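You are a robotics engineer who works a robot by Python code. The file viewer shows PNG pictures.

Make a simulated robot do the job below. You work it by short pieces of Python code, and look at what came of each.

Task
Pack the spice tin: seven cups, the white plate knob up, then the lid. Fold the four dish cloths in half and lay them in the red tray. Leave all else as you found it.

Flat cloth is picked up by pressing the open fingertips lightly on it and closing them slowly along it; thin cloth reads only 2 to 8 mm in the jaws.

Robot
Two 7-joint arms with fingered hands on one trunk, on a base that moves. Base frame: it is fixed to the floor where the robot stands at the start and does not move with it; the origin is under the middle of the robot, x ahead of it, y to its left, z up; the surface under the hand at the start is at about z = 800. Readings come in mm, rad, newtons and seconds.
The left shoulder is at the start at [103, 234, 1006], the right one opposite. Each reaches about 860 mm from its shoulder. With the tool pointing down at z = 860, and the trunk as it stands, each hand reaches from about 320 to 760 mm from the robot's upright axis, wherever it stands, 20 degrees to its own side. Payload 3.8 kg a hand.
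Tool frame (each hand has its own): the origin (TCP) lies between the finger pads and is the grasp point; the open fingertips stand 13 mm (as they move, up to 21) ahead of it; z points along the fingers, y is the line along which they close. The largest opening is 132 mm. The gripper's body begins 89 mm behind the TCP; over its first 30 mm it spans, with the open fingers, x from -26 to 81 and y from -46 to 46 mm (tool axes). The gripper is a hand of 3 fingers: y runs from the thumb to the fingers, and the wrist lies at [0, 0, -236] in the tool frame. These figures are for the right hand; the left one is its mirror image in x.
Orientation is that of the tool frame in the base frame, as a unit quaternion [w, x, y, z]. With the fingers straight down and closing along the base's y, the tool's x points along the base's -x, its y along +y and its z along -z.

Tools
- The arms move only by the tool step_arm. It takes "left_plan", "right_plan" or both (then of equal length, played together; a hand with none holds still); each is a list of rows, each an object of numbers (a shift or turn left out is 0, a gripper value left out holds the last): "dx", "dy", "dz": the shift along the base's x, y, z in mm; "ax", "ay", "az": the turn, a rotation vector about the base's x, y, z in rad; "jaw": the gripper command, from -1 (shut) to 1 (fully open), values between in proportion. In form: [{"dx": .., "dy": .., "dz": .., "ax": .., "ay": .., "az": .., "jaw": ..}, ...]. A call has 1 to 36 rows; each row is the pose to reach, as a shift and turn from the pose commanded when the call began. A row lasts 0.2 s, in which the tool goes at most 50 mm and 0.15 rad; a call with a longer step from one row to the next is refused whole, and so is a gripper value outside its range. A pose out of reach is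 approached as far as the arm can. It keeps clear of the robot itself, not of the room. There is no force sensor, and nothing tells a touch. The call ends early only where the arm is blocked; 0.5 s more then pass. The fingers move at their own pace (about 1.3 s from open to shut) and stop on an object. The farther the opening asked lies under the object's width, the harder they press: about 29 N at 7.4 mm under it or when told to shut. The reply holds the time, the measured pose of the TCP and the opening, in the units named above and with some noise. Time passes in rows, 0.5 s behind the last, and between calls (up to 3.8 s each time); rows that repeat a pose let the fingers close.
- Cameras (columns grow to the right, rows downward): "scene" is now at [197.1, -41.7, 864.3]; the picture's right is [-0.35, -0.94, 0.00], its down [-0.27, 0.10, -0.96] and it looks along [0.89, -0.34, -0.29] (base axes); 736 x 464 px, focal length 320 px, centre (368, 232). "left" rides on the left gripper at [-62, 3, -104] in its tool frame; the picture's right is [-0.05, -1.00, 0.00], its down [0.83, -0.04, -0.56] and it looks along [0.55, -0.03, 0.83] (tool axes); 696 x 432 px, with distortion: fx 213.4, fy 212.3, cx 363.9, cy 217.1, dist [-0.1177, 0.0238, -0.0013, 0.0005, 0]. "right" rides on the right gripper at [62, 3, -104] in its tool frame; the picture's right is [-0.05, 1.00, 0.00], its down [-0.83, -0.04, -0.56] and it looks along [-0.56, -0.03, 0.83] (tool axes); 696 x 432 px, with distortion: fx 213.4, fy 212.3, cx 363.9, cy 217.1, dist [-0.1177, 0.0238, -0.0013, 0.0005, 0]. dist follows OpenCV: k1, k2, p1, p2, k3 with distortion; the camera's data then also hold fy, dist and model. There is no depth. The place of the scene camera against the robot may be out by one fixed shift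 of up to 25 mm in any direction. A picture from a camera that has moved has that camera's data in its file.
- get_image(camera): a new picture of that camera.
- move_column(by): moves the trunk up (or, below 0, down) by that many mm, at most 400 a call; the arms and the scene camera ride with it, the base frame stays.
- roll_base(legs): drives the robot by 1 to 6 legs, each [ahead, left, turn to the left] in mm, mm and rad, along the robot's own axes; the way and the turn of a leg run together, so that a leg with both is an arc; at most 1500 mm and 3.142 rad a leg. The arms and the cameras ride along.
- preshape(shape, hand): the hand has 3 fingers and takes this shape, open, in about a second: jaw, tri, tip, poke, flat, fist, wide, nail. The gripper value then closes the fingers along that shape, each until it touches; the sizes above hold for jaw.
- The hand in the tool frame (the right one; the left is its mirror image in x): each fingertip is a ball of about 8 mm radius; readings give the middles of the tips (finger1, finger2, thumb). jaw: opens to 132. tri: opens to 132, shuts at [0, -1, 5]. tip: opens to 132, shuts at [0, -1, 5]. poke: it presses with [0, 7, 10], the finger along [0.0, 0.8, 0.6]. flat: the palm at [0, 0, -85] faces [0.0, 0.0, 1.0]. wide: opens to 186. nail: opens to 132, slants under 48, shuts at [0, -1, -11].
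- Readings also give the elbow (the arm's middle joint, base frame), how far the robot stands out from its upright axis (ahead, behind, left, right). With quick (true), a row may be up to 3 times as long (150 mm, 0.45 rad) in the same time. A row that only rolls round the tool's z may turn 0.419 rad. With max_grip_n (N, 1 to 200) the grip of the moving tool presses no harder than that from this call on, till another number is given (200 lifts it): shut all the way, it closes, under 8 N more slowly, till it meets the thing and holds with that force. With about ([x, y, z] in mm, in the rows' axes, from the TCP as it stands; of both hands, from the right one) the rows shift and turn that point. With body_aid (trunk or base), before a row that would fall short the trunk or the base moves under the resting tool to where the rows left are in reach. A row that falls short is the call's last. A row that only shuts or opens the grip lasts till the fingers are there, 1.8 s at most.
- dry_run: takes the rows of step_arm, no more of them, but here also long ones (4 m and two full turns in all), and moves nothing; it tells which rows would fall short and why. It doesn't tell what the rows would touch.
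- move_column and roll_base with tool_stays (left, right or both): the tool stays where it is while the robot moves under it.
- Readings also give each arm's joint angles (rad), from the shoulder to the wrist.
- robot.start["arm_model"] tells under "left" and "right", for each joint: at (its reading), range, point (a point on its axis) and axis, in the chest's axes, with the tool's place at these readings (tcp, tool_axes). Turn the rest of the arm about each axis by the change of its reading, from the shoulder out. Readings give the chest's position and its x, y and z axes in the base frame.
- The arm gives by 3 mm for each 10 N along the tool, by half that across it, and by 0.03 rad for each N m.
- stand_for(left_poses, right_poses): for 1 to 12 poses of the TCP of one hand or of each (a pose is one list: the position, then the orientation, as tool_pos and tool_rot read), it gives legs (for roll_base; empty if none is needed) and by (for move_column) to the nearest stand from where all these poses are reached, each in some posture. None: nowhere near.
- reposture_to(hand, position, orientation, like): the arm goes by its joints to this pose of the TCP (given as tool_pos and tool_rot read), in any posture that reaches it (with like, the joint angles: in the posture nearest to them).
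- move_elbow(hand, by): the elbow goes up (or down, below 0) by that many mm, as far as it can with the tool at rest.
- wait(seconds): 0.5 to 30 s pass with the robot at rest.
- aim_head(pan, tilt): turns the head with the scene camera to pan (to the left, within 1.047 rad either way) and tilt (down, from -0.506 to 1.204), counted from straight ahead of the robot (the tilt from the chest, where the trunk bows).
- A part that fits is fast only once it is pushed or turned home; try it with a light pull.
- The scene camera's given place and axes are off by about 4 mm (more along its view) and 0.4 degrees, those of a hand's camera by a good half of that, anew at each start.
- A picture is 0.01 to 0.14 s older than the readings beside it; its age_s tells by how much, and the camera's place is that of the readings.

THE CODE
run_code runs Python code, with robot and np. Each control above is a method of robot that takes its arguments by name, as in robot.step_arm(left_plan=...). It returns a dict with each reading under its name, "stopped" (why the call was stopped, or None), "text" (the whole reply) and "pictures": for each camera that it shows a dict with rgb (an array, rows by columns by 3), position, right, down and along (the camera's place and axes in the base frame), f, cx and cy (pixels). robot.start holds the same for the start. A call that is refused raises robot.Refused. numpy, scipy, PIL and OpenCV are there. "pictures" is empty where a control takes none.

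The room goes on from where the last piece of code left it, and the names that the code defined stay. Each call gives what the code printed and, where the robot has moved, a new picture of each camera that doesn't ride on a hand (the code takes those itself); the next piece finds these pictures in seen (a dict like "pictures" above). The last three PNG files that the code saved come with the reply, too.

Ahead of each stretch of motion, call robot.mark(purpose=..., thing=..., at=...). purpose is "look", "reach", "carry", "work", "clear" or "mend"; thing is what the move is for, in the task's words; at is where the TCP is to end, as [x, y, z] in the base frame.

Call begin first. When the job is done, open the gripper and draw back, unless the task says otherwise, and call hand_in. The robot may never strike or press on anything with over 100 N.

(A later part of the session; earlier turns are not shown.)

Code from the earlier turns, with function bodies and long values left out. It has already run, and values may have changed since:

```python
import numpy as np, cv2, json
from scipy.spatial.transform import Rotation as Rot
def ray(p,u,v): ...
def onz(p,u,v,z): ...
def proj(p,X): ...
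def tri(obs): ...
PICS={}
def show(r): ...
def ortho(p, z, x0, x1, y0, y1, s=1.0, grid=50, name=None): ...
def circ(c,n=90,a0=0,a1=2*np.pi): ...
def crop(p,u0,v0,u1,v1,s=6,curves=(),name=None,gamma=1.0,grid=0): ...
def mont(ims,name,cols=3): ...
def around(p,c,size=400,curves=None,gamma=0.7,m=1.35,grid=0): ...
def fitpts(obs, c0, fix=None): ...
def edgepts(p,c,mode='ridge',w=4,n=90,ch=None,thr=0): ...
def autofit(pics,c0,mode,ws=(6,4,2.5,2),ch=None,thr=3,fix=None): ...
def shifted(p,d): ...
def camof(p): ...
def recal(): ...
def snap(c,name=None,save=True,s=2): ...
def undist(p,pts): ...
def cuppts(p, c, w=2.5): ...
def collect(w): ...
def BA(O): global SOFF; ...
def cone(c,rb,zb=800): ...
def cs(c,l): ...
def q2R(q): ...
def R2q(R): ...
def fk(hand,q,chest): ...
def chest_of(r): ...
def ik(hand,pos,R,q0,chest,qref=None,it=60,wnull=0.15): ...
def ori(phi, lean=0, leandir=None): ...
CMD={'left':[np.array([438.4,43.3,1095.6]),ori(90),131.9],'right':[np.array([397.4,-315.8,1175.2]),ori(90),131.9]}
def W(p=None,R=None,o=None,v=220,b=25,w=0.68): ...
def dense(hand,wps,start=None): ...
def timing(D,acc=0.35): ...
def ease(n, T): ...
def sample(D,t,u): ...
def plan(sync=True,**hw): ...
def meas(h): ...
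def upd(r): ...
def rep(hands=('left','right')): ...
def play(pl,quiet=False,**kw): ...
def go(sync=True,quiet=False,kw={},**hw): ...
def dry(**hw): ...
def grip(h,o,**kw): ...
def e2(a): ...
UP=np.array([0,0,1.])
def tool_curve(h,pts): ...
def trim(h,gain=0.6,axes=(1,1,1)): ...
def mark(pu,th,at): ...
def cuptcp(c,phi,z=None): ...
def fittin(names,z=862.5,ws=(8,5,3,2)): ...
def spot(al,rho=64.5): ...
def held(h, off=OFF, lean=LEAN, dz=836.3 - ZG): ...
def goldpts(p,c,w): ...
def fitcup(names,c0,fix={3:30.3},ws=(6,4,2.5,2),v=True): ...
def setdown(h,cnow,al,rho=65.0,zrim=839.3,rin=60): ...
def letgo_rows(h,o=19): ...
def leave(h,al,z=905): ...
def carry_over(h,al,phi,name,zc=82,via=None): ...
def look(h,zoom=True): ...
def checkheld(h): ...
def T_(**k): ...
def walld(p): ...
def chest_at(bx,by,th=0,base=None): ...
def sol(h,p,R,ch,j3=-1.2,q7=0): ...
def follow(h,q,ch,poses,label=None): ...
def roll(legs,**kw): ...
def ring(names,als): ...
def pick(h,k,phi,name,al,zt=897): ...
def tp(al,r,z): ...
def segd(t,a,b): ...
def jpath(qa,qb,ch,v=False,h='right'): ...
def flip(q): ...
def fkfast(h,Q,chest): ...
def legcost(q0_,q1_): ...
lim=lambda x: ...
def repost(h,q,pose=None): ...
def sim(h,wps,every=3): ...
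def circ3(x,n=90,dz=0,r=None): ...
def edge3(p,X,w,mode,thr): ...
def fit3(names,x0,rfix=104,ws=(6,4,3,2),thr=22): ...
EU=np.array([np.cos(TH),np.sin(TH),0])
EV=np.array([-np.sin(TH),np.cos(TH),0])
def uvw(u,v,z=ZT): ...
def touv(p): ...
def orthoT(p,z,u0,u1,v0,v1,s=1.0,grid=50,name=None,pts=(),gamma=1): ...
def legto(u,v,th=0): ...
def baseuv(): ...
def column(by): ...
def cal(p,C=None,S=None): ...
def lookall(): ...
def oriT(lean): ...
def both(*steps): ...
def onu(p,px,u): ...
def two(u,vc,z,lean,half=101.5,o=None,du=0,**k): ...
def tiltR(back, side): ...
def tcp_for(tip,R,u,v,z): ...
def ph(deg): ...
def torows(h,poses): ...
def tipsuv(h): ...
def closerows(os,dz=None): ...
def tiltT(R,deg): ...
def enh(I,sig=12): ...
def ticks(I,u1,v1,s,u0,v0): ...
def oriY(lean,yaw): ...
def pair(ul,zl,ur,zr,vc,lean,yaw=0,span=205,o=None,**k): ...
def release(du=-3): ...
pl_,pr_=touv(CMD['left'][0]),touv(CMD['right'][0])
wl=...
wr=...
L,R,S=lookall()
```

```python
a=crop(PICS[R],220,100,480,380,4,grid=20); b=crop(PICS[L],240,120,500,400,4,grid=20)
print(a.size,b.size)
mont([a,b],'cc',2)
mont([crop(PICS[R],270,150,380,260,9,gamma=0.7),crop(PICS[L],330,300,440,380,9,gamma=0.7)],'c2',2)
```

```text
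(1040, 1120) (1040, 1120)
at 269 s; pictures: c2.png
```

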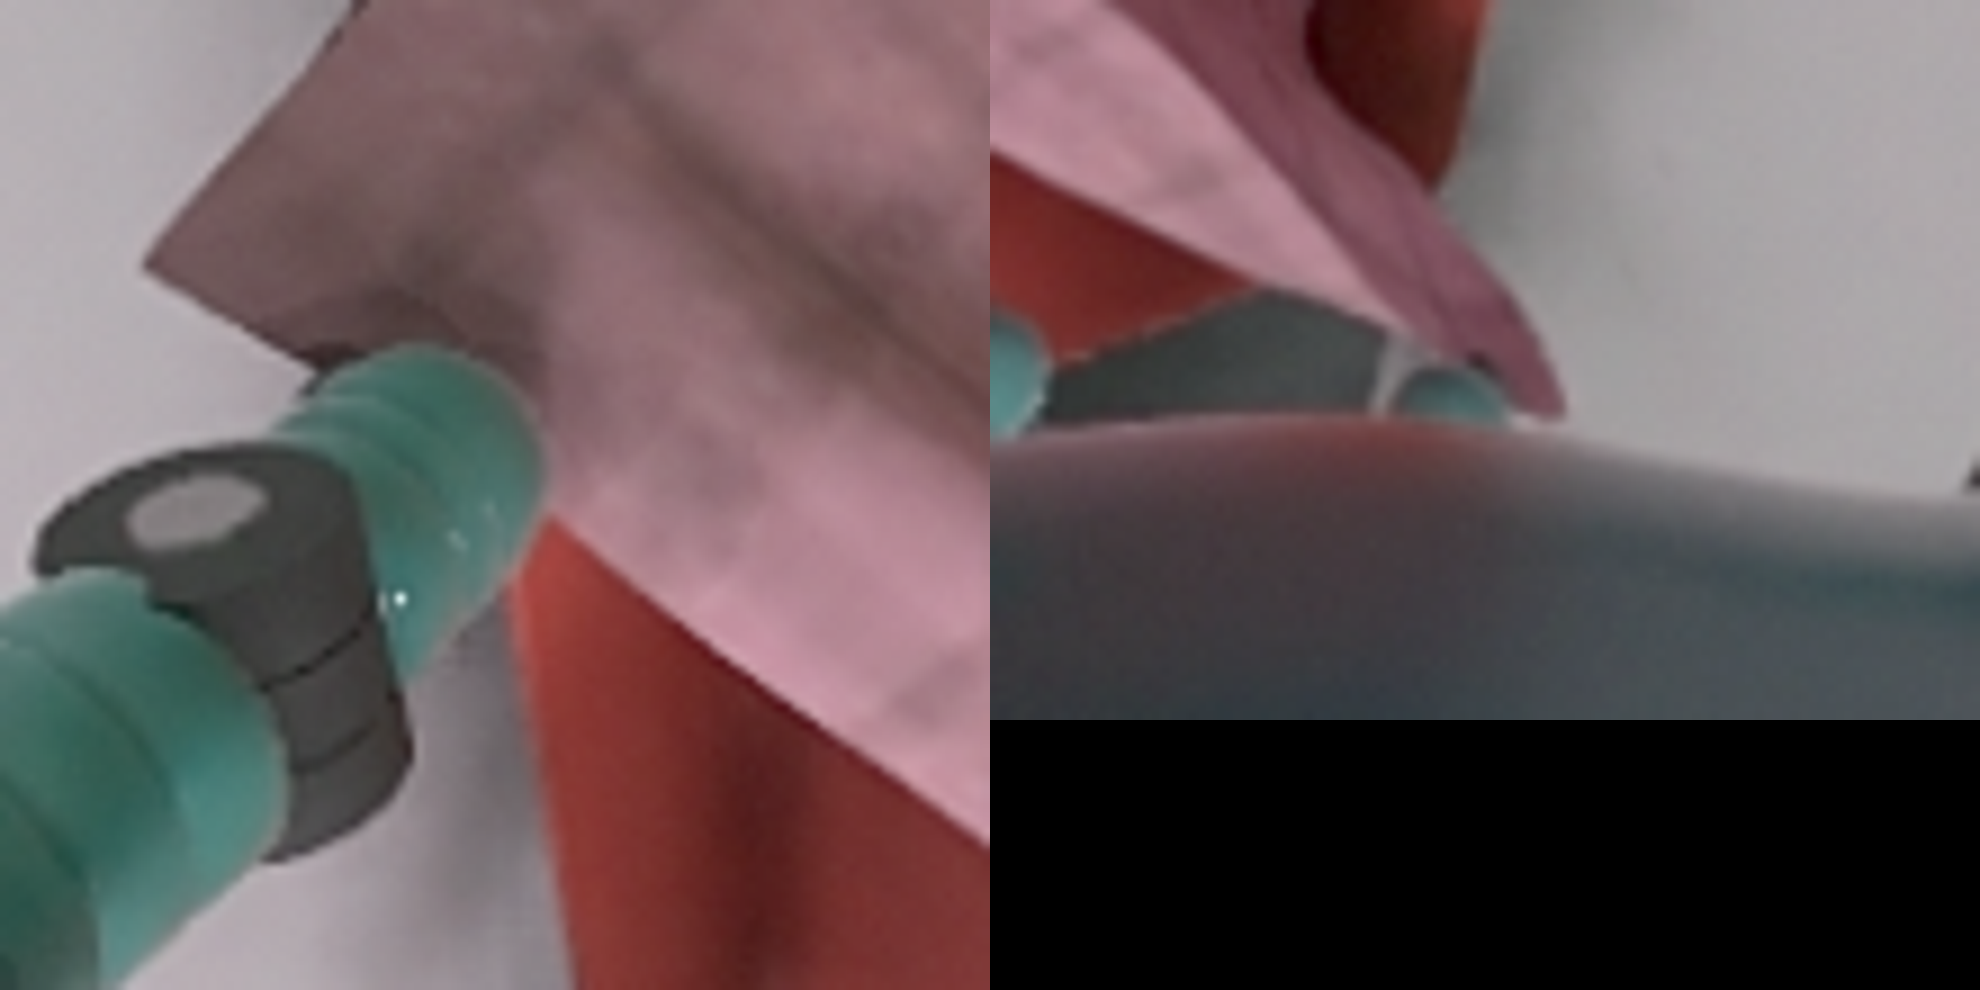

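```python
a=crop(PICS[R],240,60,560,380,3,grid=20); b=crop(PICS[L],180,80,500,400,3,grid=20)
mont([a,b],'cc',2)
```

```text
at 269 s; pictures: cc.png
```

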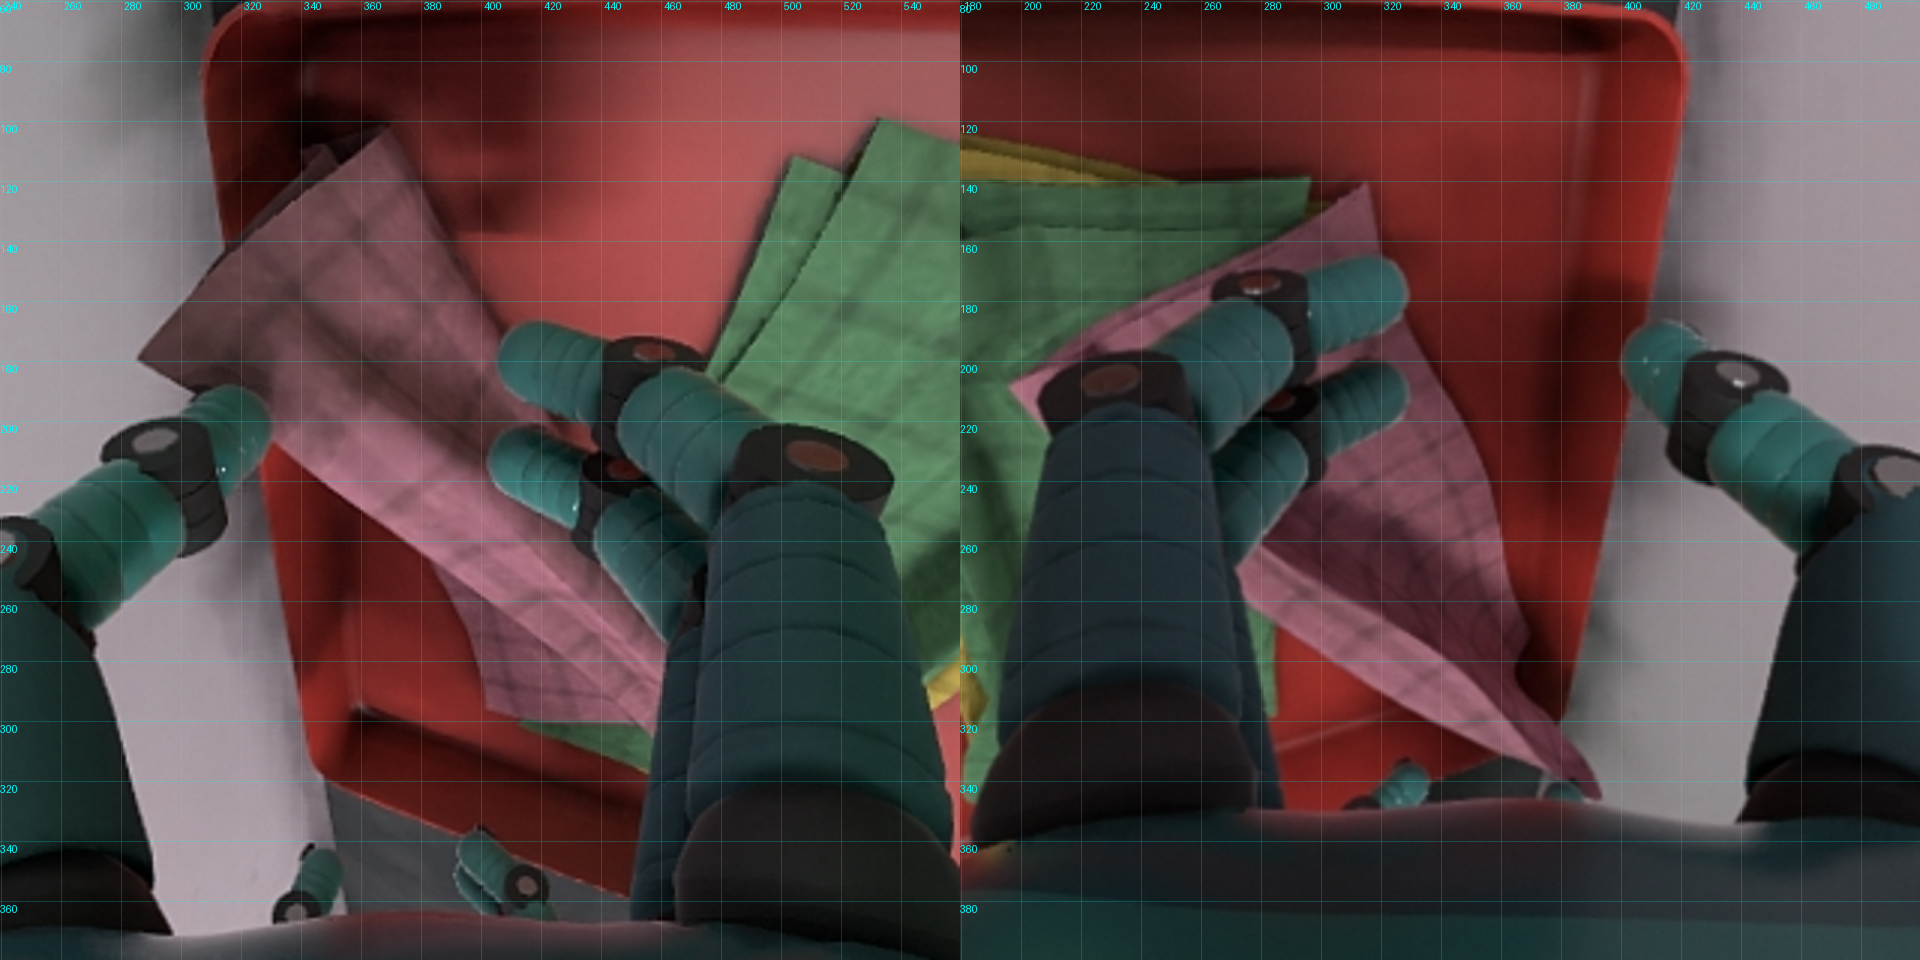

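```python
def planehit(pa,px1,px2,pb,px):
    n=np.cross(ray(pa,*px1),ray(pa,*px2)); d=ray(pb,*px); o=np.array(pb['position'])
    t=((np.array(pa['position'])-o)@n)/(d@n); return o+t*d
for px in((311,99),(340,86),(380,66),(420,39)):
    X=planehit(PICS[L],(360,323),(280,261),PICS[S],px); Y=planehit(PICS[R],(335,210),(455,302),PICS[S],px); print(px,touv(X).round(1),X[2].round(1),touv(Y).round(1),Y[2].round(1))
for px in((316,111),(340,97),(380,77)):
    X=planehit(PICS[L],(372,342),(273,278),PICS[S],px); Y=planehit(PICS[R],(400,250),(459,298),PICS[S],px); print('shelf',px,touv(X).round(1),X[2].round(1),touv(Y).round(1),Y[2].round(1))
X,e=tri([(PICS[L],195,208),(PICS[S],313,116)]); print(touv(X),X[2],e)
X,e=tri([(PICS[L],393,346),(PICS[R],285,179)]); print('right end of crest',touv(X),X[2],e)
```

```text
(311, 99) [712.2 416.9] 831.9 [698.3 414.5] 835.2
(340, 86) [735.2 384.1] 841.4 [734. 384.] 841.7
(380, 66) [770.8 335. ] 857.9 [785.1 334.6] 855.8
(420, 39) [814.  281.1] 883.8 [818.3 280.5] 883.4
shelf (316, 111) [688.5 408.5] 824.7 [717.8 413.3] 816.8
shelf (340, 97) [709.7 382.5] 834.7 [740.9 385.3] 827.5
shelf (380, 77) [745.9 335.4] 849.5 [792.6 334.1] 841.3
[694.3326 411.4256] 818.423545041776 [2.149842813458384, 2.149842813458376]
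right end of crest [858.7634 227.4386] 909.6767784402196 [1.749699678132227, 1.749699678132397]
at 269 s; pictures: none, as the robot has not moved
```

```python
mark('mend','pink dish cloth: take its fold with the left hand',uvw(730,384,839))
Rp=oriY(6,38.7)
wl=[W(uvw(735,388,885),Rp,o=48,v=170,b=15),W(uvw(730,384,839),Rp,v=80)]
dry(left=wl)
go(left=wl)
L,R,S=lookall()
a=crop(PICS[R],240,60,560,380,3,grid=20); b=crop(PICS[L],200,60,520,380,3,grid=20)
mont([a,b],'cc',2)
crop(PICS[S],260,0,520,140,6,name='s',grid=10)
```

```text
10 rows: every row is in reach
left pos [781.  267.  838.7] err [ 0.8 -0.8 -0.3] rerr [-0.004  0.01   0.001] open 45.7 elbow [576.7, 490.1, 1073.6] q [1.799, 0.459, -1.145, 0.96, -1.845, 1.588, 1.527] tips [[-11.7, 31.1, 5.3], [11.7, 32.4, 5.0], [-0.3, -32.2, 5.6]]
t 271.2 stopped None out [754.0, 280.0, 314.0, 381.0] chest [180.1, 312.8, 1106.8] base [148.6, 317.1, -0.141]
at 271 s; pictures: scene, cc.png, s.png
```

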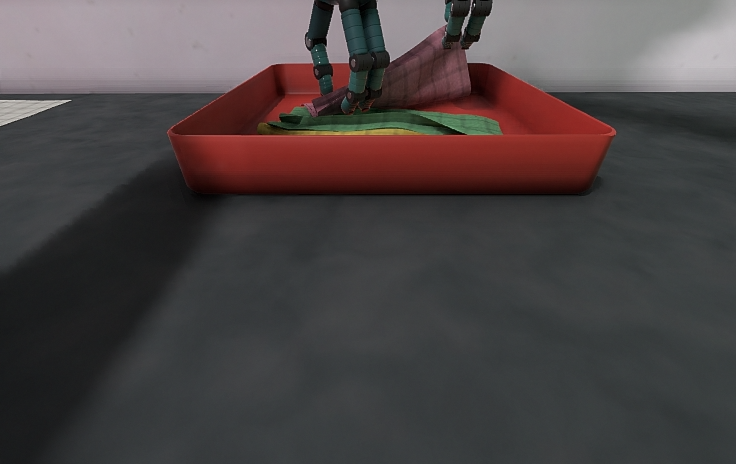

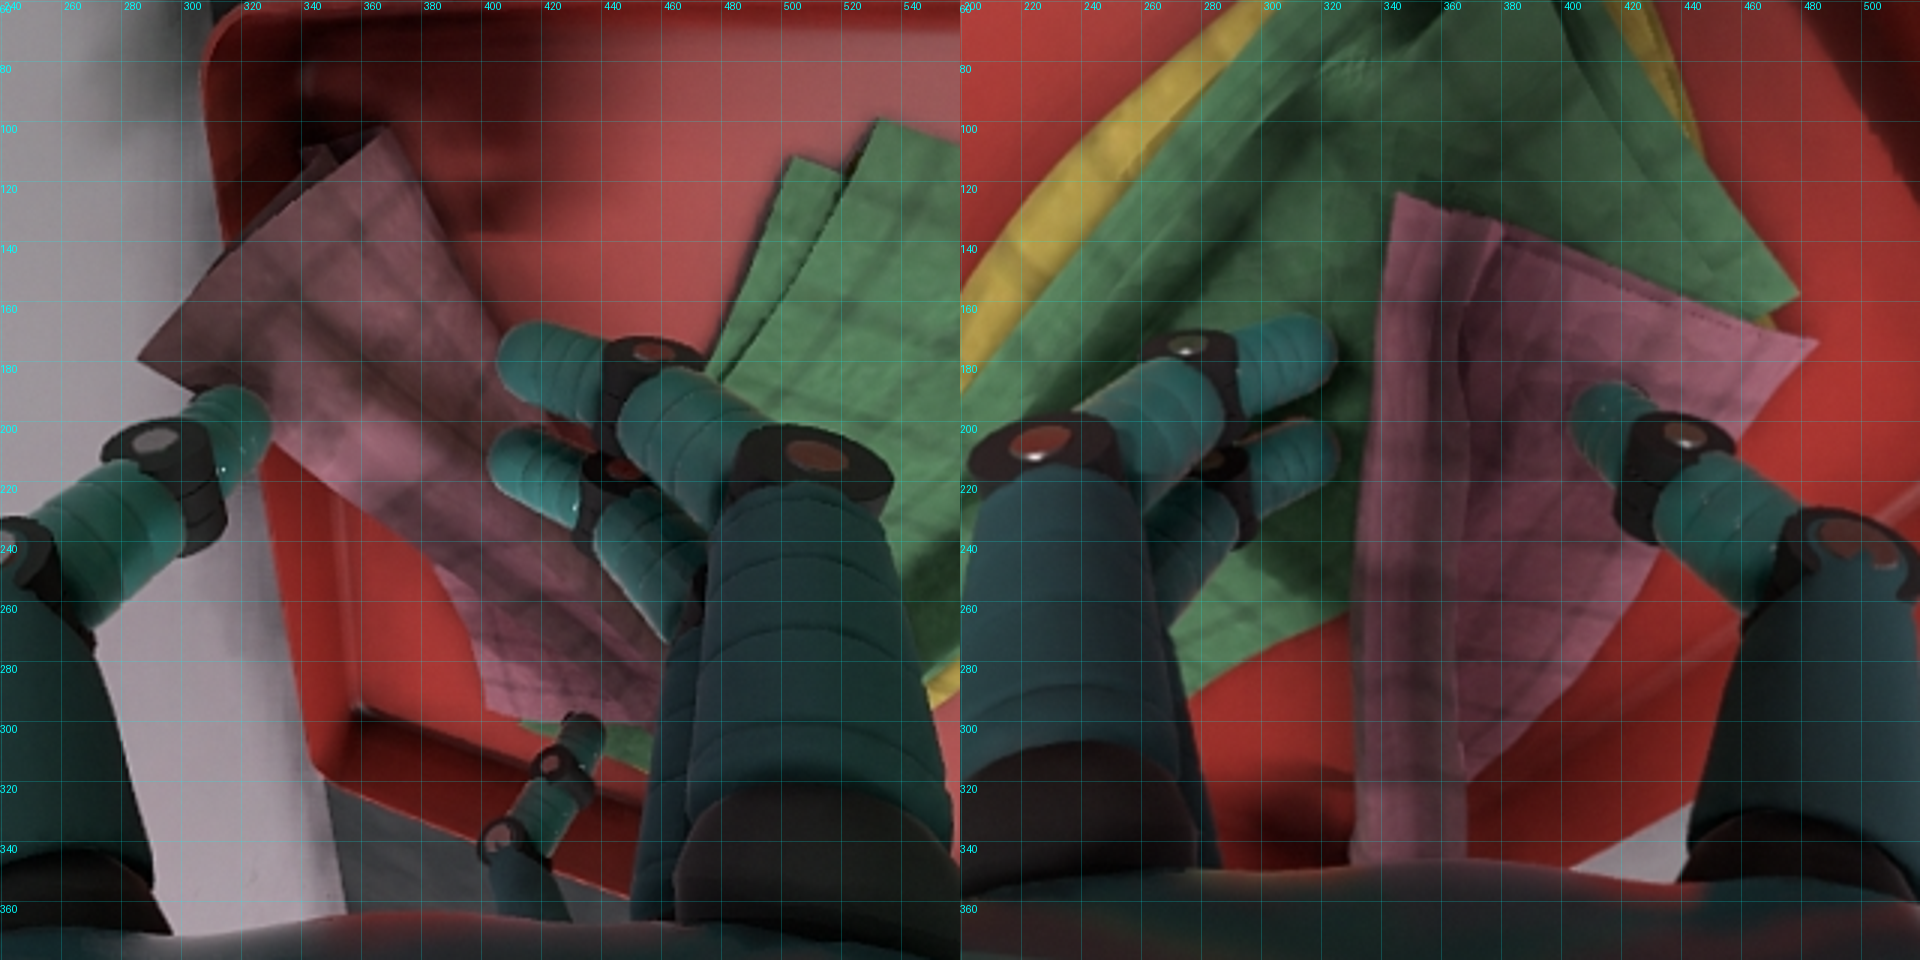

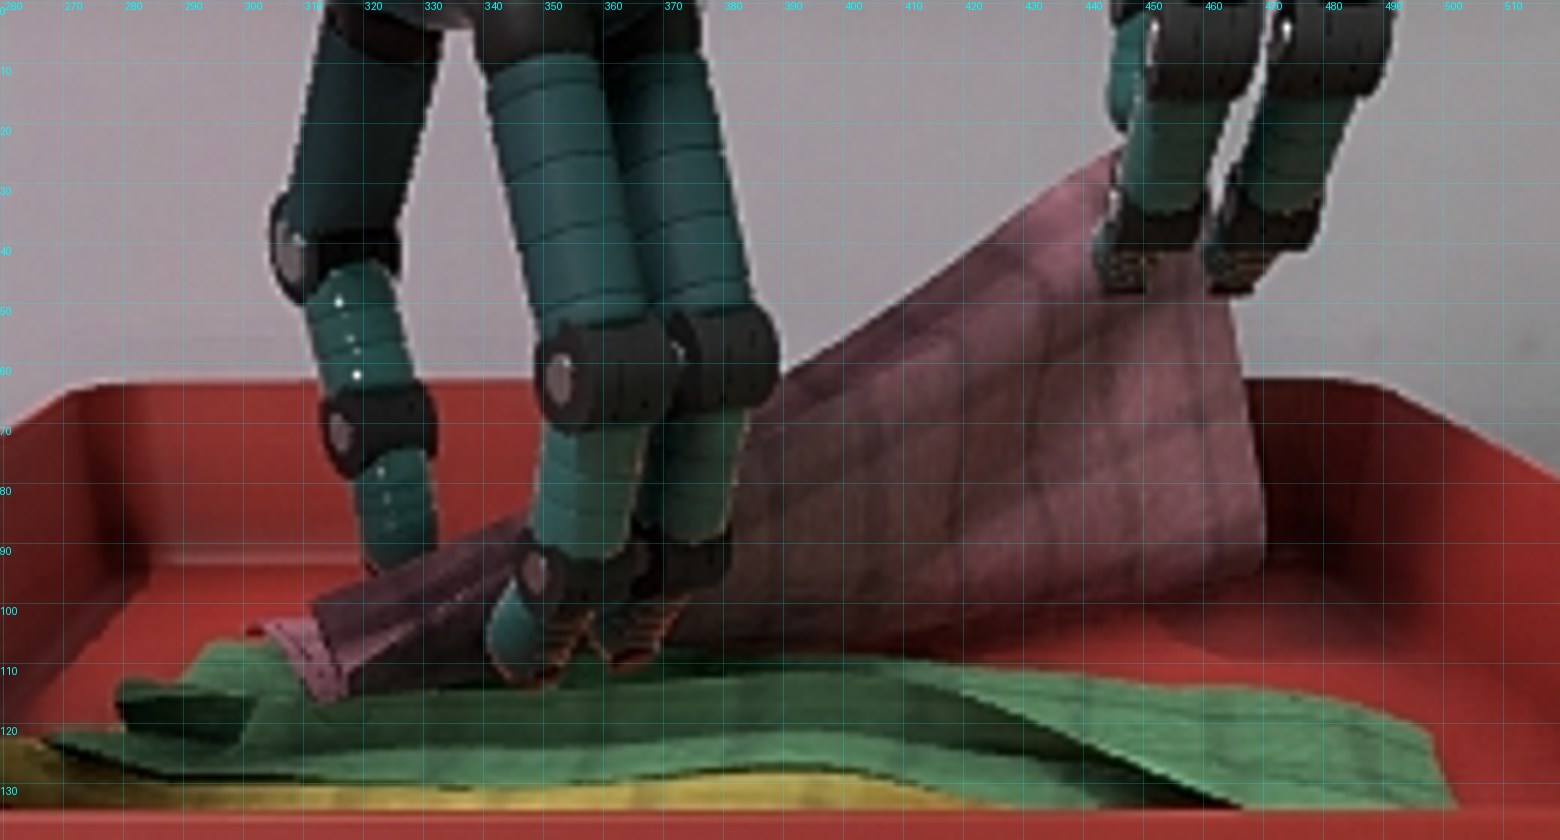

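```python
p,Rr_,o=CMD['left']
play({'left':[(p+UP*dz,Rr_,o) for o,dz in((30,-1),(16,-2),(8,-2),(2.5,-2))]})
L,R,S=lookall()
a=crop(PICS[R],340,220,500,380,5,grid=20); b=crop(PICS[L],280,110,460,290,5,grid=20)
mont([a,b],'cc',2)
crop(PICS[S],260,0,520,140,6,name='s',grid=10)
```

```text
left pos [780.5 266.  837.6] err [ 0.3 -1.8  0.6] rerr [-0.004  0.01   0.001] open 4.8 elbow [580.0, 492.2, 1073.7] q [1.798, 0.459, -1.145, 0.96, -1.847, 1.587, 1.527] tips [[-11.9, 6.5, 2.7], [11.8, 6.9, 2.5], [-0.2, -4.9, 1.0]]
t 272.9 stopped None out [754.0, 280.0, 314.0, 381.0] chest [180.1, 312.9, 1106.8] base [148.6, 317.1, -0.141]
at 273 s; pictures: scene, cc.png, s.png
```

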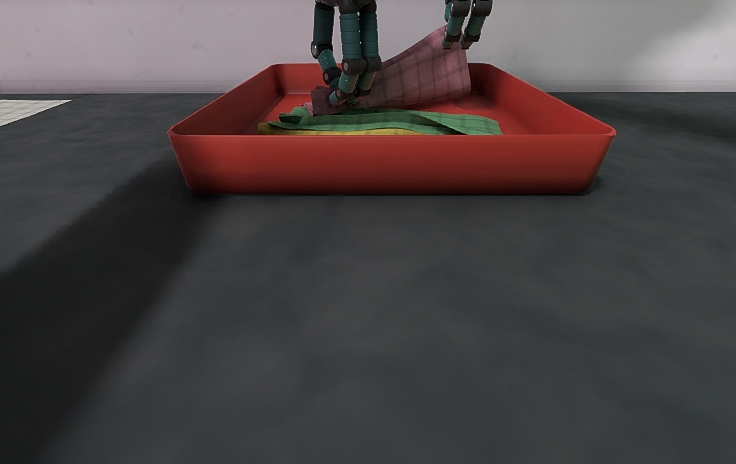

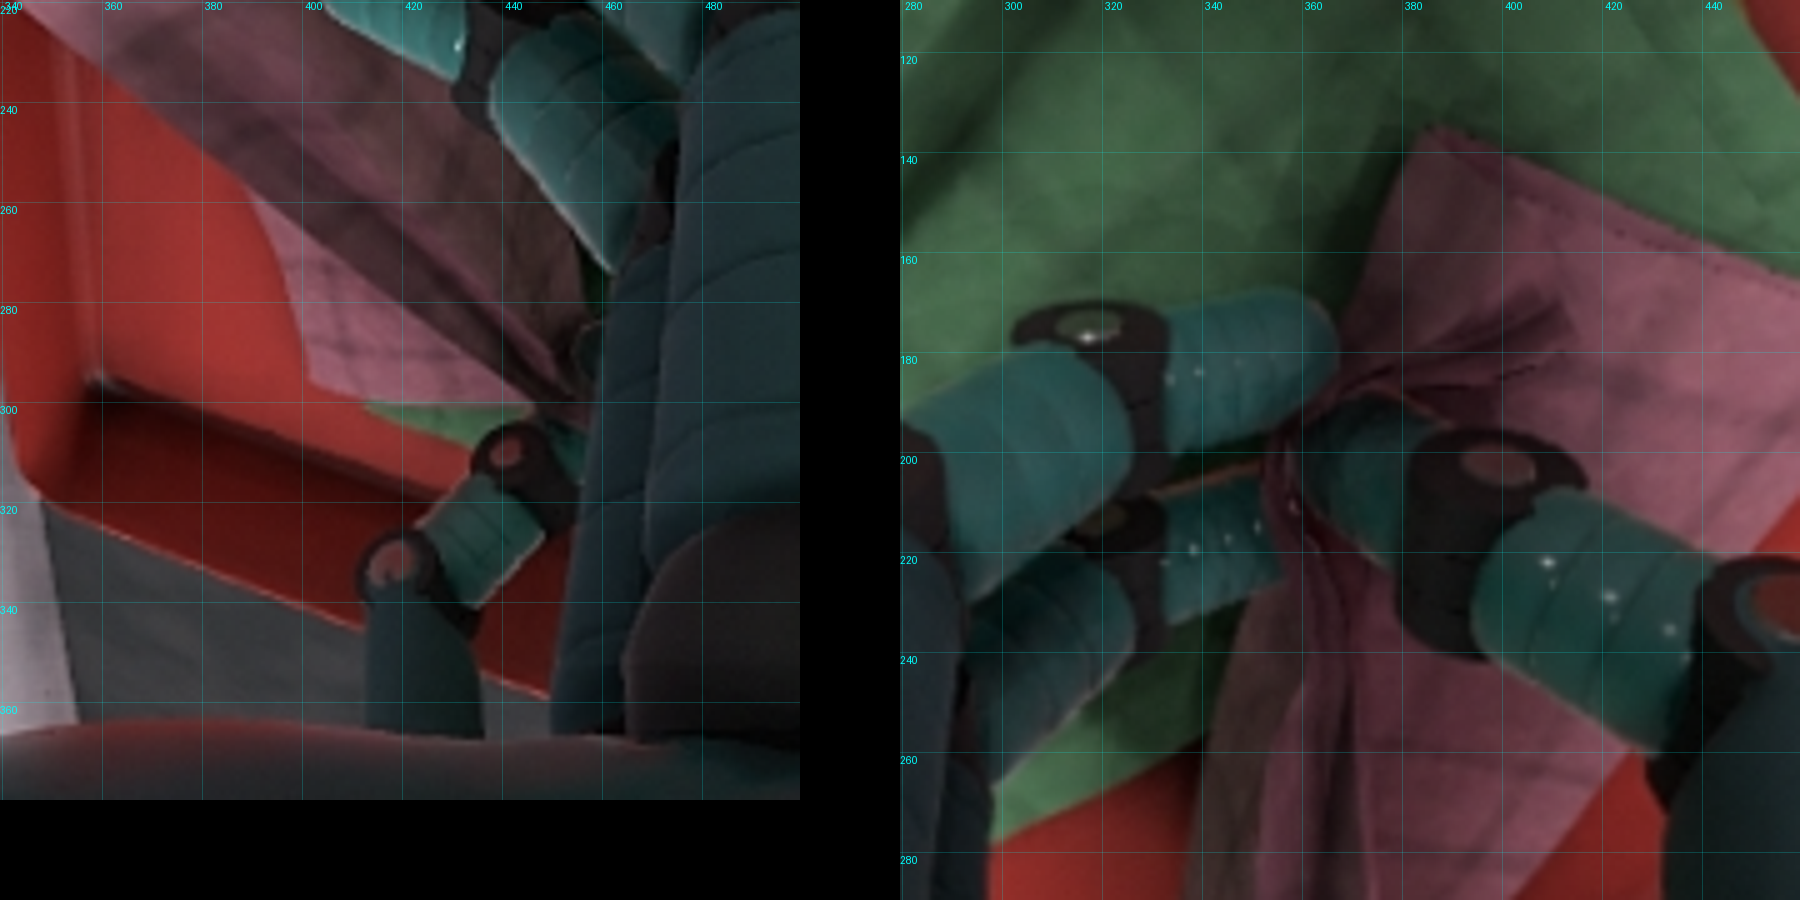

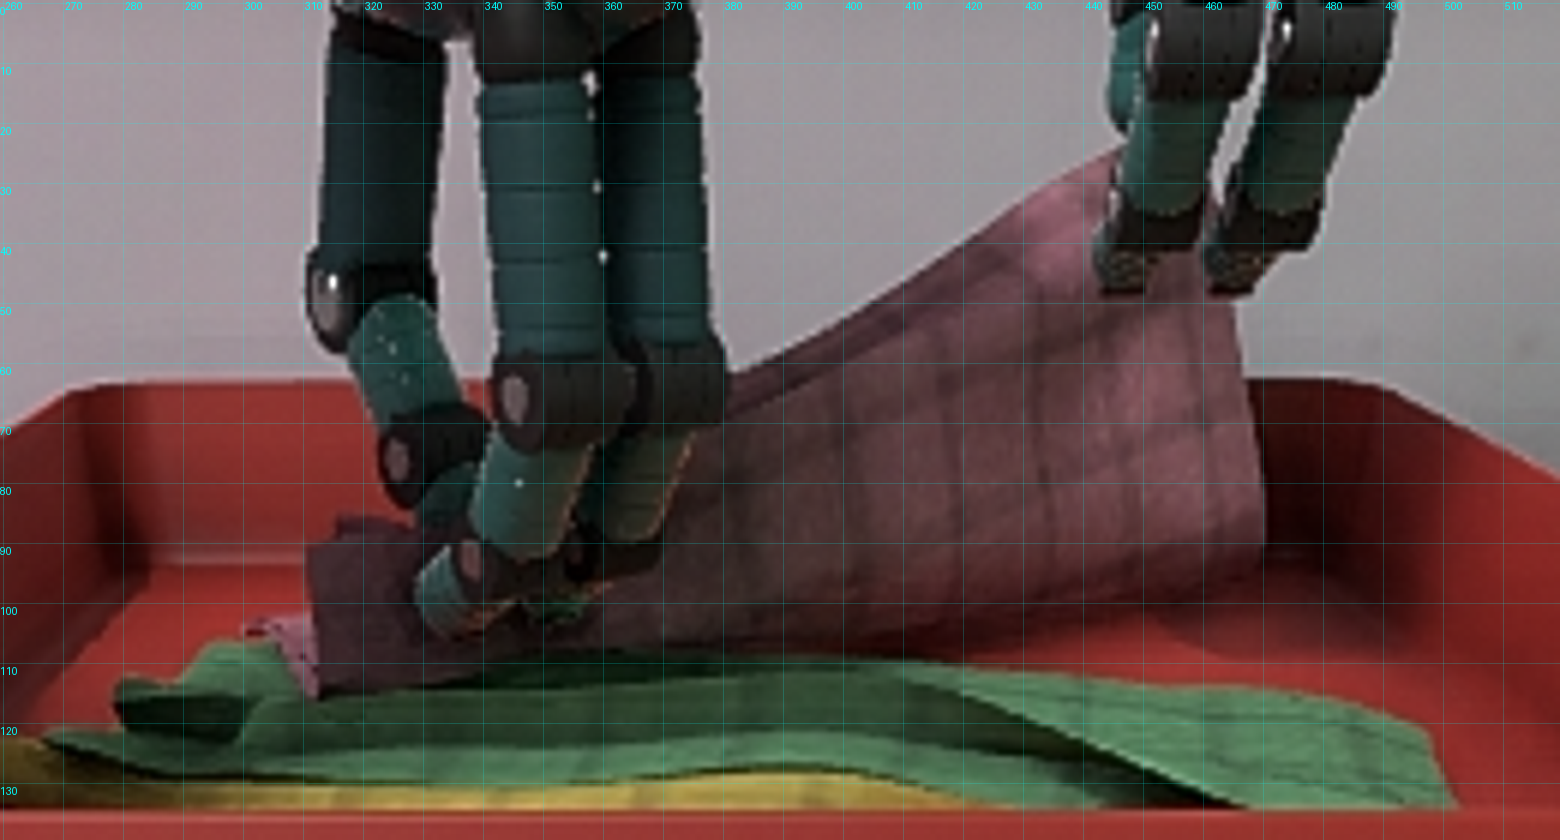

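```python
mark('mend','pink dish cloth: lay it again',uvw(705,322,835))
pr,Rr0=meas('right'); snag=uvw(838,240,904); st=Rr0.inv().apply(snag-pr); print(st, np.linalg.norm(snag-meas('left')[0]))
def rpose(u,v,z,lean,yaw,side,**k):
    R_=Rot.from_rotvec(EU*np.radians(side))*oriY(lean,yaw)     # side>0: wrist to the right
    return W(uvw(u,v,z)-R_.apply(st),R_,**k)
print(rpose(700,228,838,0,-45,15)['R'].apply([0,0,-1])@EV)
wl=[W(uvw(724,403,846),oriY(8,22),v=70,b=10),W(uvw(717,412,843),oriY(10,8),v=70,b=10),W(uvw(710,415,834),oriY(12,-3),v=60)]
wr=[rpose(790,234,888,17,-15,4,v=100,b=10),rpose(740,227,864,8,-31,9,v=100,b=10),rpose(699,226,838,0,-45,15,v=90)]
for a,b in zip(wl,wr): 
    sn=b['p']+b['R'].apply(st); print(np.linalg.norm(a['p']-sn).round(1),touv(b['p']).round(0),b['p'][2].round(0),'fingers',[(touv(b['p']+b['R'].apply([x,30,5])).round(0),(b['p']+b['R'].apply([x,30,5]))[2].round(0)) for x in(-12,12)])
dry(left=wl,right=wr)
```

```text
[ -0.8785 -27.3273  12.1688] 190.21513151995833
-0.2588190451025208
Traceback (most recent call last):
  File "code134", line 8, in <module>
    wr=[rpose(790,234,888,17,-15,4,v=100,b=10),rpose(740,227,864,8,-31,9,v=100,b=10),rpose(699,226,838,0,-45,15,v=90)]
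        ~~~~~^^^^^^^^^^^^^^^^^^^^^^^^^^^^^^^^^
TypeError: rpose() got multiple values for argument 'v'
at 273 s; pictures: none, as the robot has not moved
```

```python
def rpose(u_,v_,z_,lean,yaw,side,**k):
    R_=Rot.from_rotvec(EU*np.radians(side))*oriY(lean,yaw)     # side>0: wrist to the right
    return W(uvw(u_,v_,z_)-R_.apply(st),R_,**k)
wr=[rpose(790,234,888,17,-15,4,v=100,b=10),rpose(740,227,864,8,-31,9,v=100,b=10),rpose(699,226,838,0,-45,15,v=90)]
for a,b in zip(wl,wr): 
    sn=b['p']+b['R'].apply(st); print(np.linalg.norm(a['p']-sn).round(1),touv(b['p']).round(0),b['p'][2].round(0),'fingers',[(touv(b['p']+b['R'].apply([x,30,5])).round(0),(b['p']+b['R'].apply([x,30,5]))[2].round(0)) for x in(-12,12)])
    for nm,q in dict(cam=[81,0,-89],tk=[0,-62,-50],body=[0,-46,-89]).items(): X=b['p']+b['R'].apply(q); print('   ',nm,touv(X).round(0),X[2].round(0))
dry(left=wl,right=wr)
```

```text
186.2 [761. 241.] 892.0 fingers [(array([738., 260.]), np.float64(880.0)), (array([732., 237.]), np.float64(878.0))]
    cam [715. 163.] 972.0
    tk [804. 224.] 957.0
    body [778. 229.] 990.0
187.6 [715. 240.] 874.0 fingers [(array([696., 266.]), np.float64(869.0)), (array([684., 246.]), np.float64(866.0))]
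    cam [663. 164.] 952.0
    tk [762. 203.] 927.0
    body [743. 208.] 965.0
189.4 [679. 241.] 855.0 fingers [(array([666., 271.]), np.float64(857.0)), (array([649., 255.]), np.float64(853.0))]
    cam [622. 163.] 926.0
    tk [723. 186.] 892.0
    body [712. 186.] 932.0
9 rows: every row is in reach
at 273 s; pictures: scene
```

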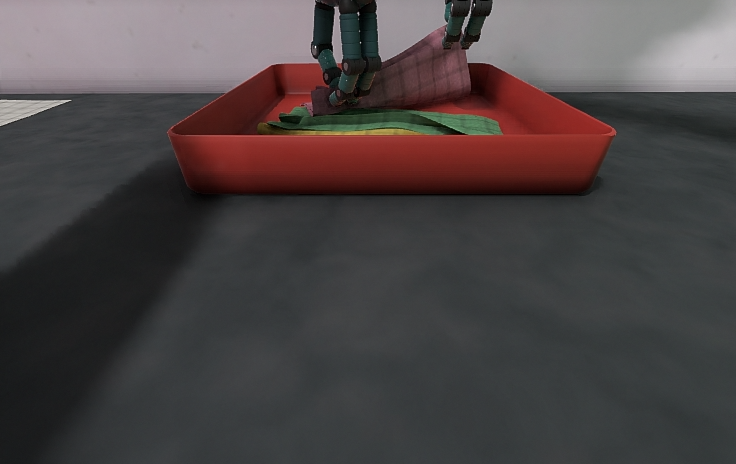

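```python
go(left=wl,right=wr)
L,R,S=lookall()
a=crop(PICS[R],200,60,520,380,3,grid=20); b=crop(PICS[L],240,60,560,380,3,grid=20)
mont([b,a],'cc',2)
crop(PICS[S],260,40,540,140,6,name='s',grid=10)
mont([orthoT(PICS[k],812,600,870,160,500,2.7,50) for k in(L,R)],'o',2)
```

```text
left pos [764.1 301.  832.7] err [-1.  -0.5 -1.3] rerr [0.007 0.011 0.001] open 4.8 elbow [576.2, 573.5, 1068.0] q [1.714, 0.7, -1.176, 1.382, -1.878, 1.468, 0.984] tips [[-11.9, 5.9, 3.0], [11.8, 6.9, 2.5], [-0.2, -4.9, 1.0]]
right pos [707.  134.7 854.2] err [-0.9  0.5 -0.4] rerr [ 0.008  0.001 -0.008] open 42.2 elbow [456.1, -99.3, 1044.7] q [1.55, 0.827, -0.908, 1.426, 1.496, -1.518, -1.468] tips [[12.5, 29.7, 5.2], [-11.8, 28.7, 6.0], [-0.3, -30.9, 4.0]]
t 275.2 stopped None out [658.0, 280.0, 383.0, 445.0] chest [180.4, 312.8, 1106.2] base [148.6, 317.1, -0.141]
at 275 s; pictures: scene, cc.png, s.png, o.png
```

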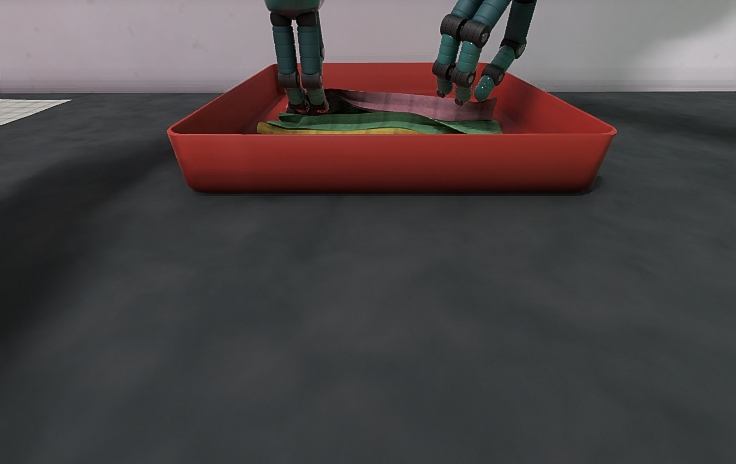

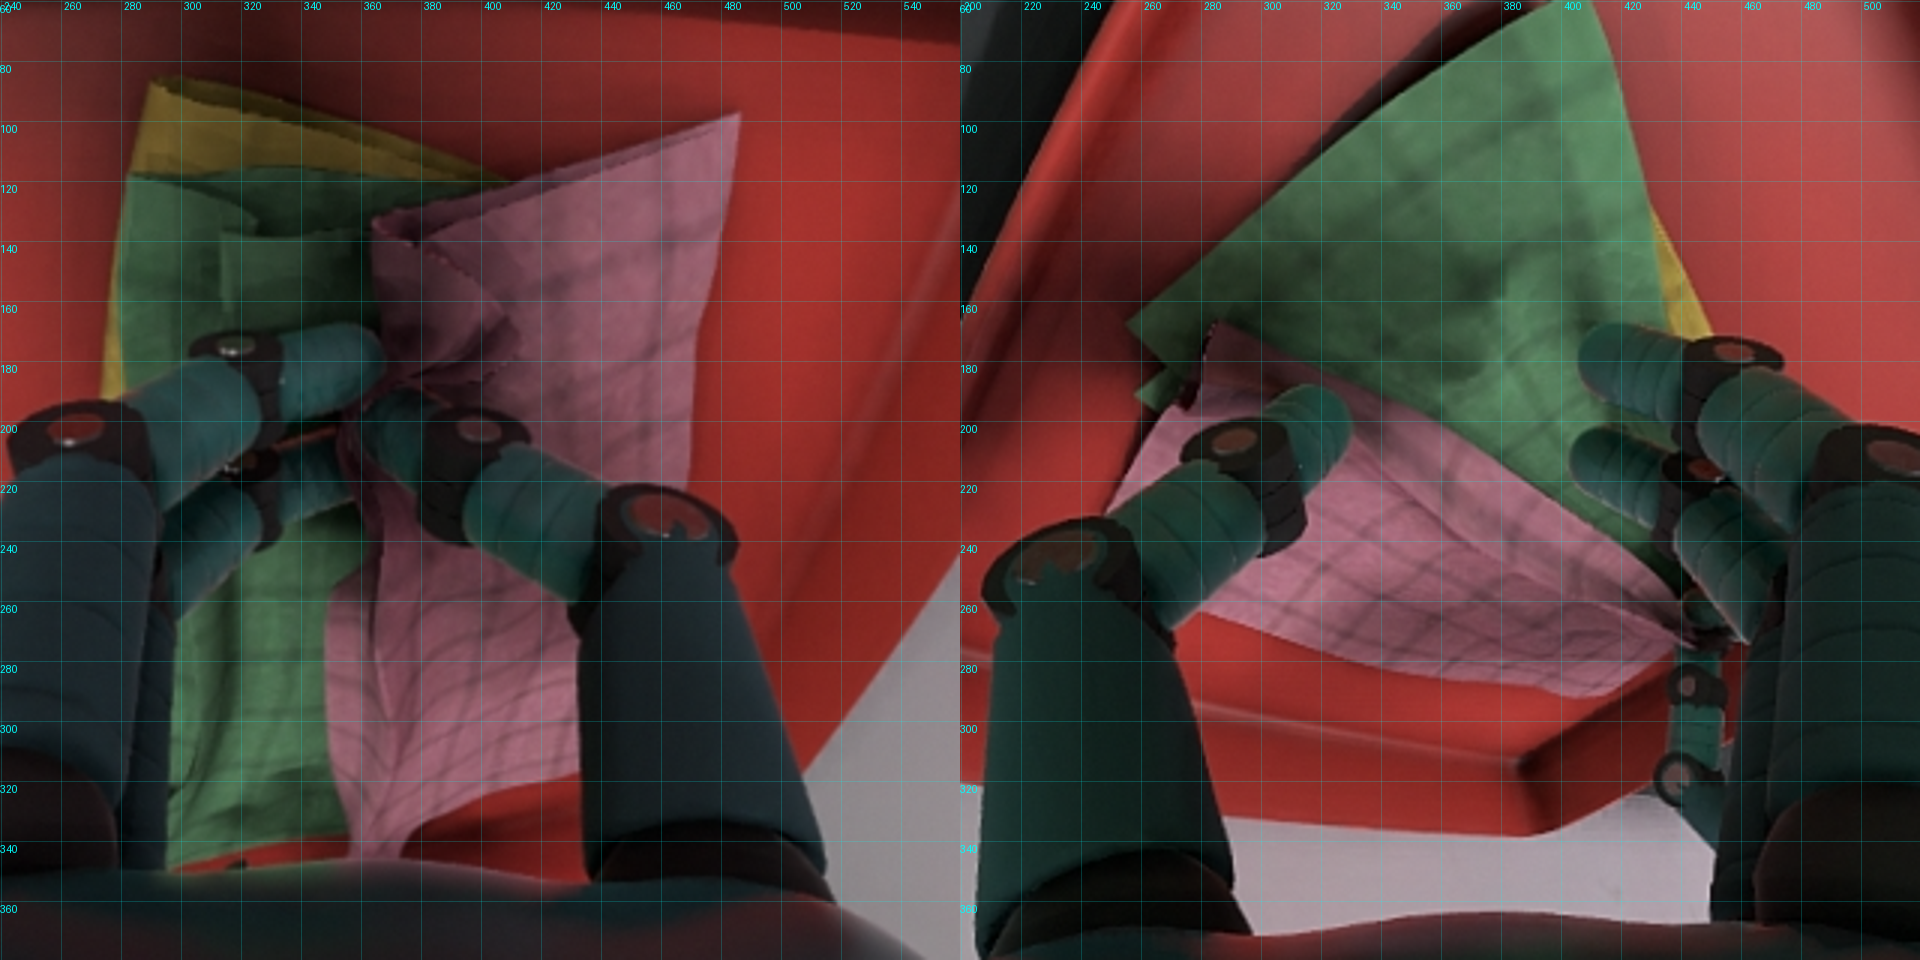

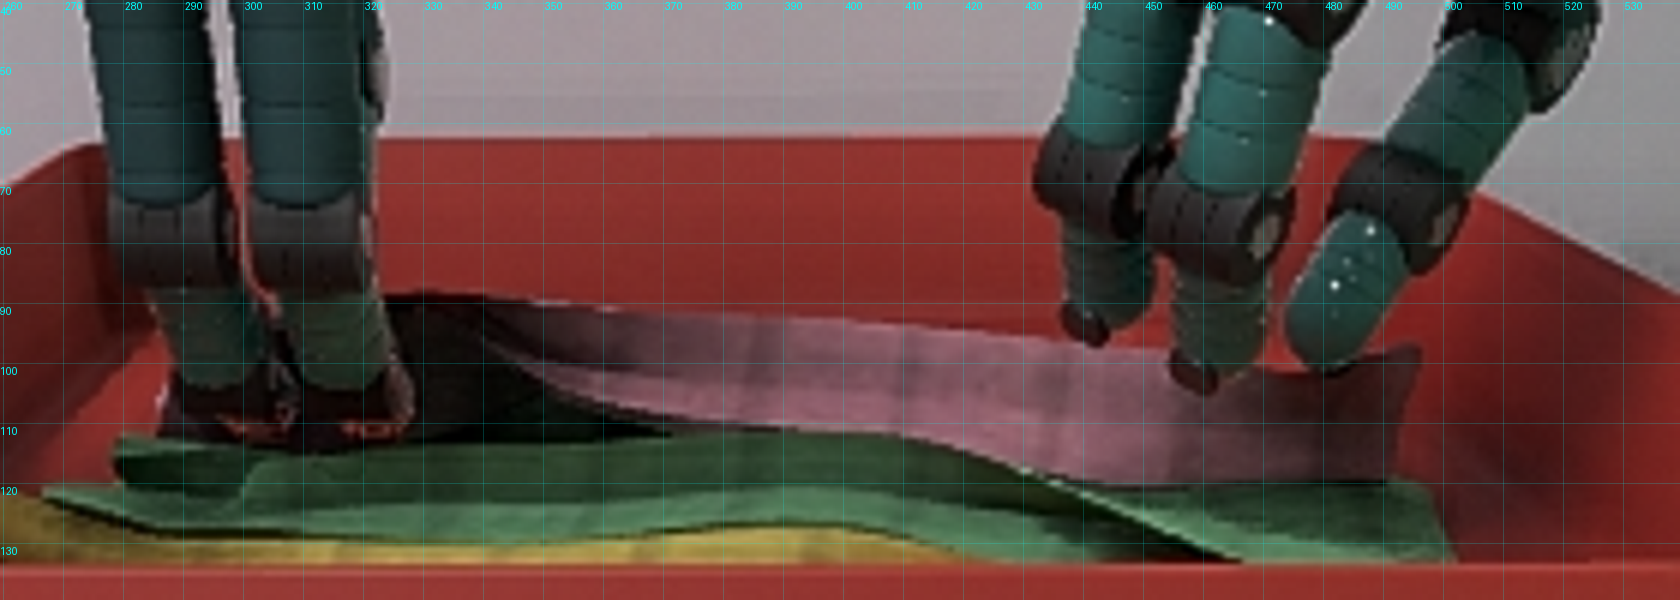

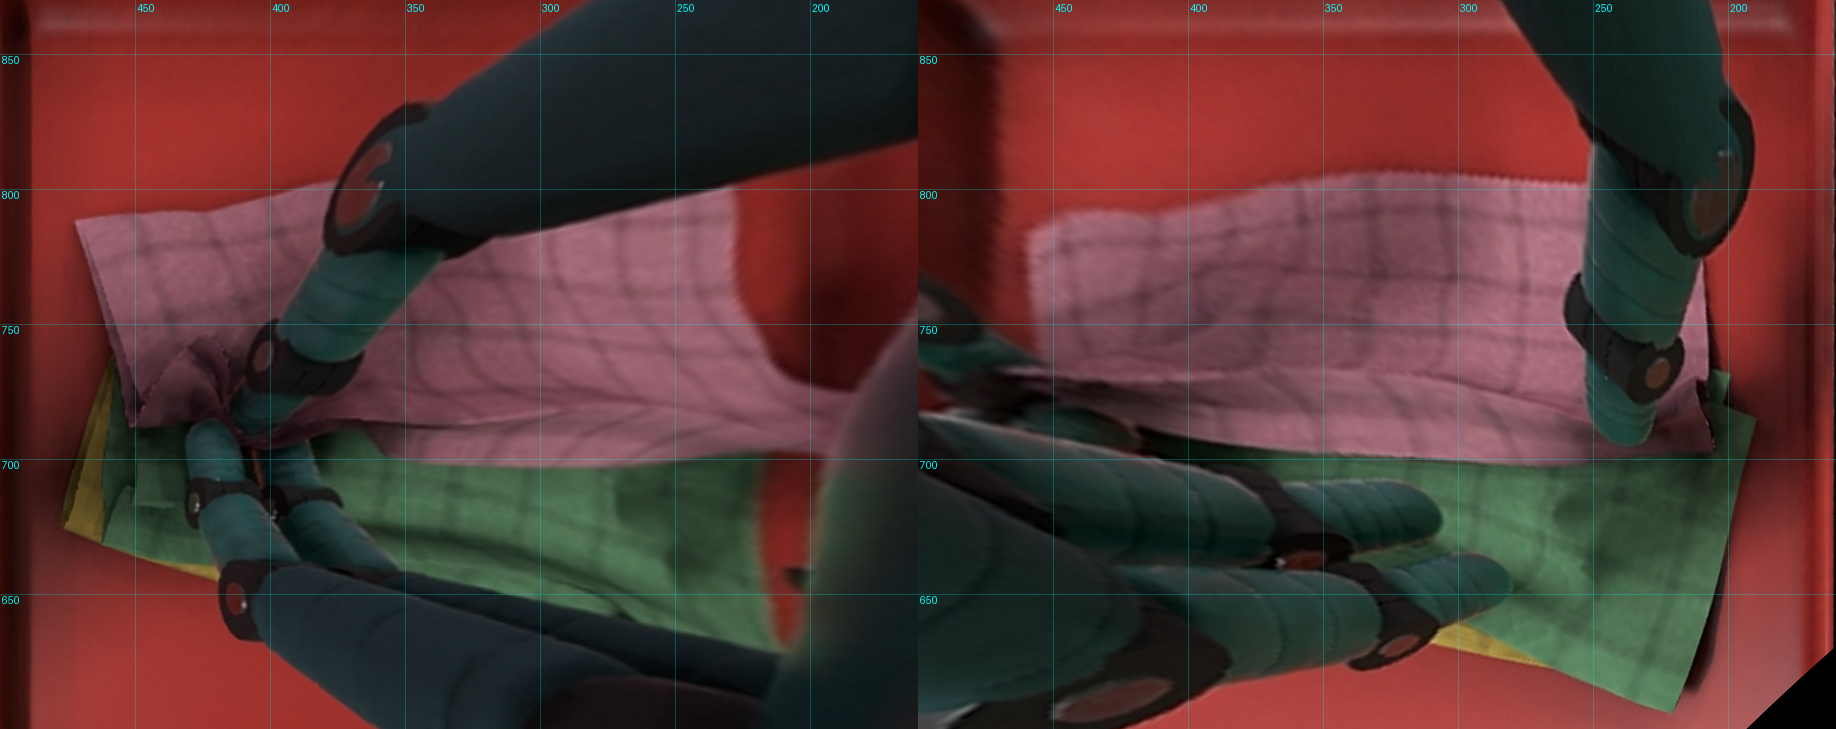

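```python
mark('mend','pink dish cloth: free the right thumb',CMD['right'][0]-EV*10+UP*10)
p,Rr_,o=CMD['right']; d=(-EV*1.0+UP*0.8+EU*0.15)
play({'right':[(p+d*k,Rr_,o) for k in(3,6,9)]}); rep(['left'])
L,R,S=lookall()
a=crop(PICS[R],240,130,480,300,4,grid=20); b=crop(PICS[L],300,110,480,360,3,grid=20)
mont([b,a],'cc',2)
crop(PICS[S],260,40,540,140,6,name='s',grid=10)
```

```text
right pos [707.5 127.2 861.4] err [-0.4  2.1 -0.4] rerr [0.007 0.002 0.001] open 41.7 elbow [453.7, -104.3, 1045.6] q [1.552, 0.846, -0.897, 1.428, 1.51, -1.532, -1.484] tips [[12.5, 29.7, 5.2], [-11.8, 28.7, 6.0], [-0.7, -30.9, 3.8]]
t 276.2 stopped None out [658.0, 280.0, 383.0, 451.0] chest [180.3, 312.8, 1106.2] base [148.6, 317.1, -0.141]
left pos [763.8 300.6 832.8] err [-1.3 -0.9 -1.2] rerr [0.007 0.011 0.001] open 4.8 elbow [578.5, 572.9, 1067.9] q [1.714, 0.698, -1.176, 1.382, -1.876, 1.468, 0.984] tips [[-11.9, 5.9, 3.0], [11.8, 6.9, 2.5], [-0.2, -4.9, 1.0]]
t 276.2 stopped None out [658.0, 280.0, 383.0, 451.0] chest [180.3, 312.8, 1106.2] base [148.6, 317.1, -0.141]
at 276 s; pictures: scene, cc.png, s.png
```

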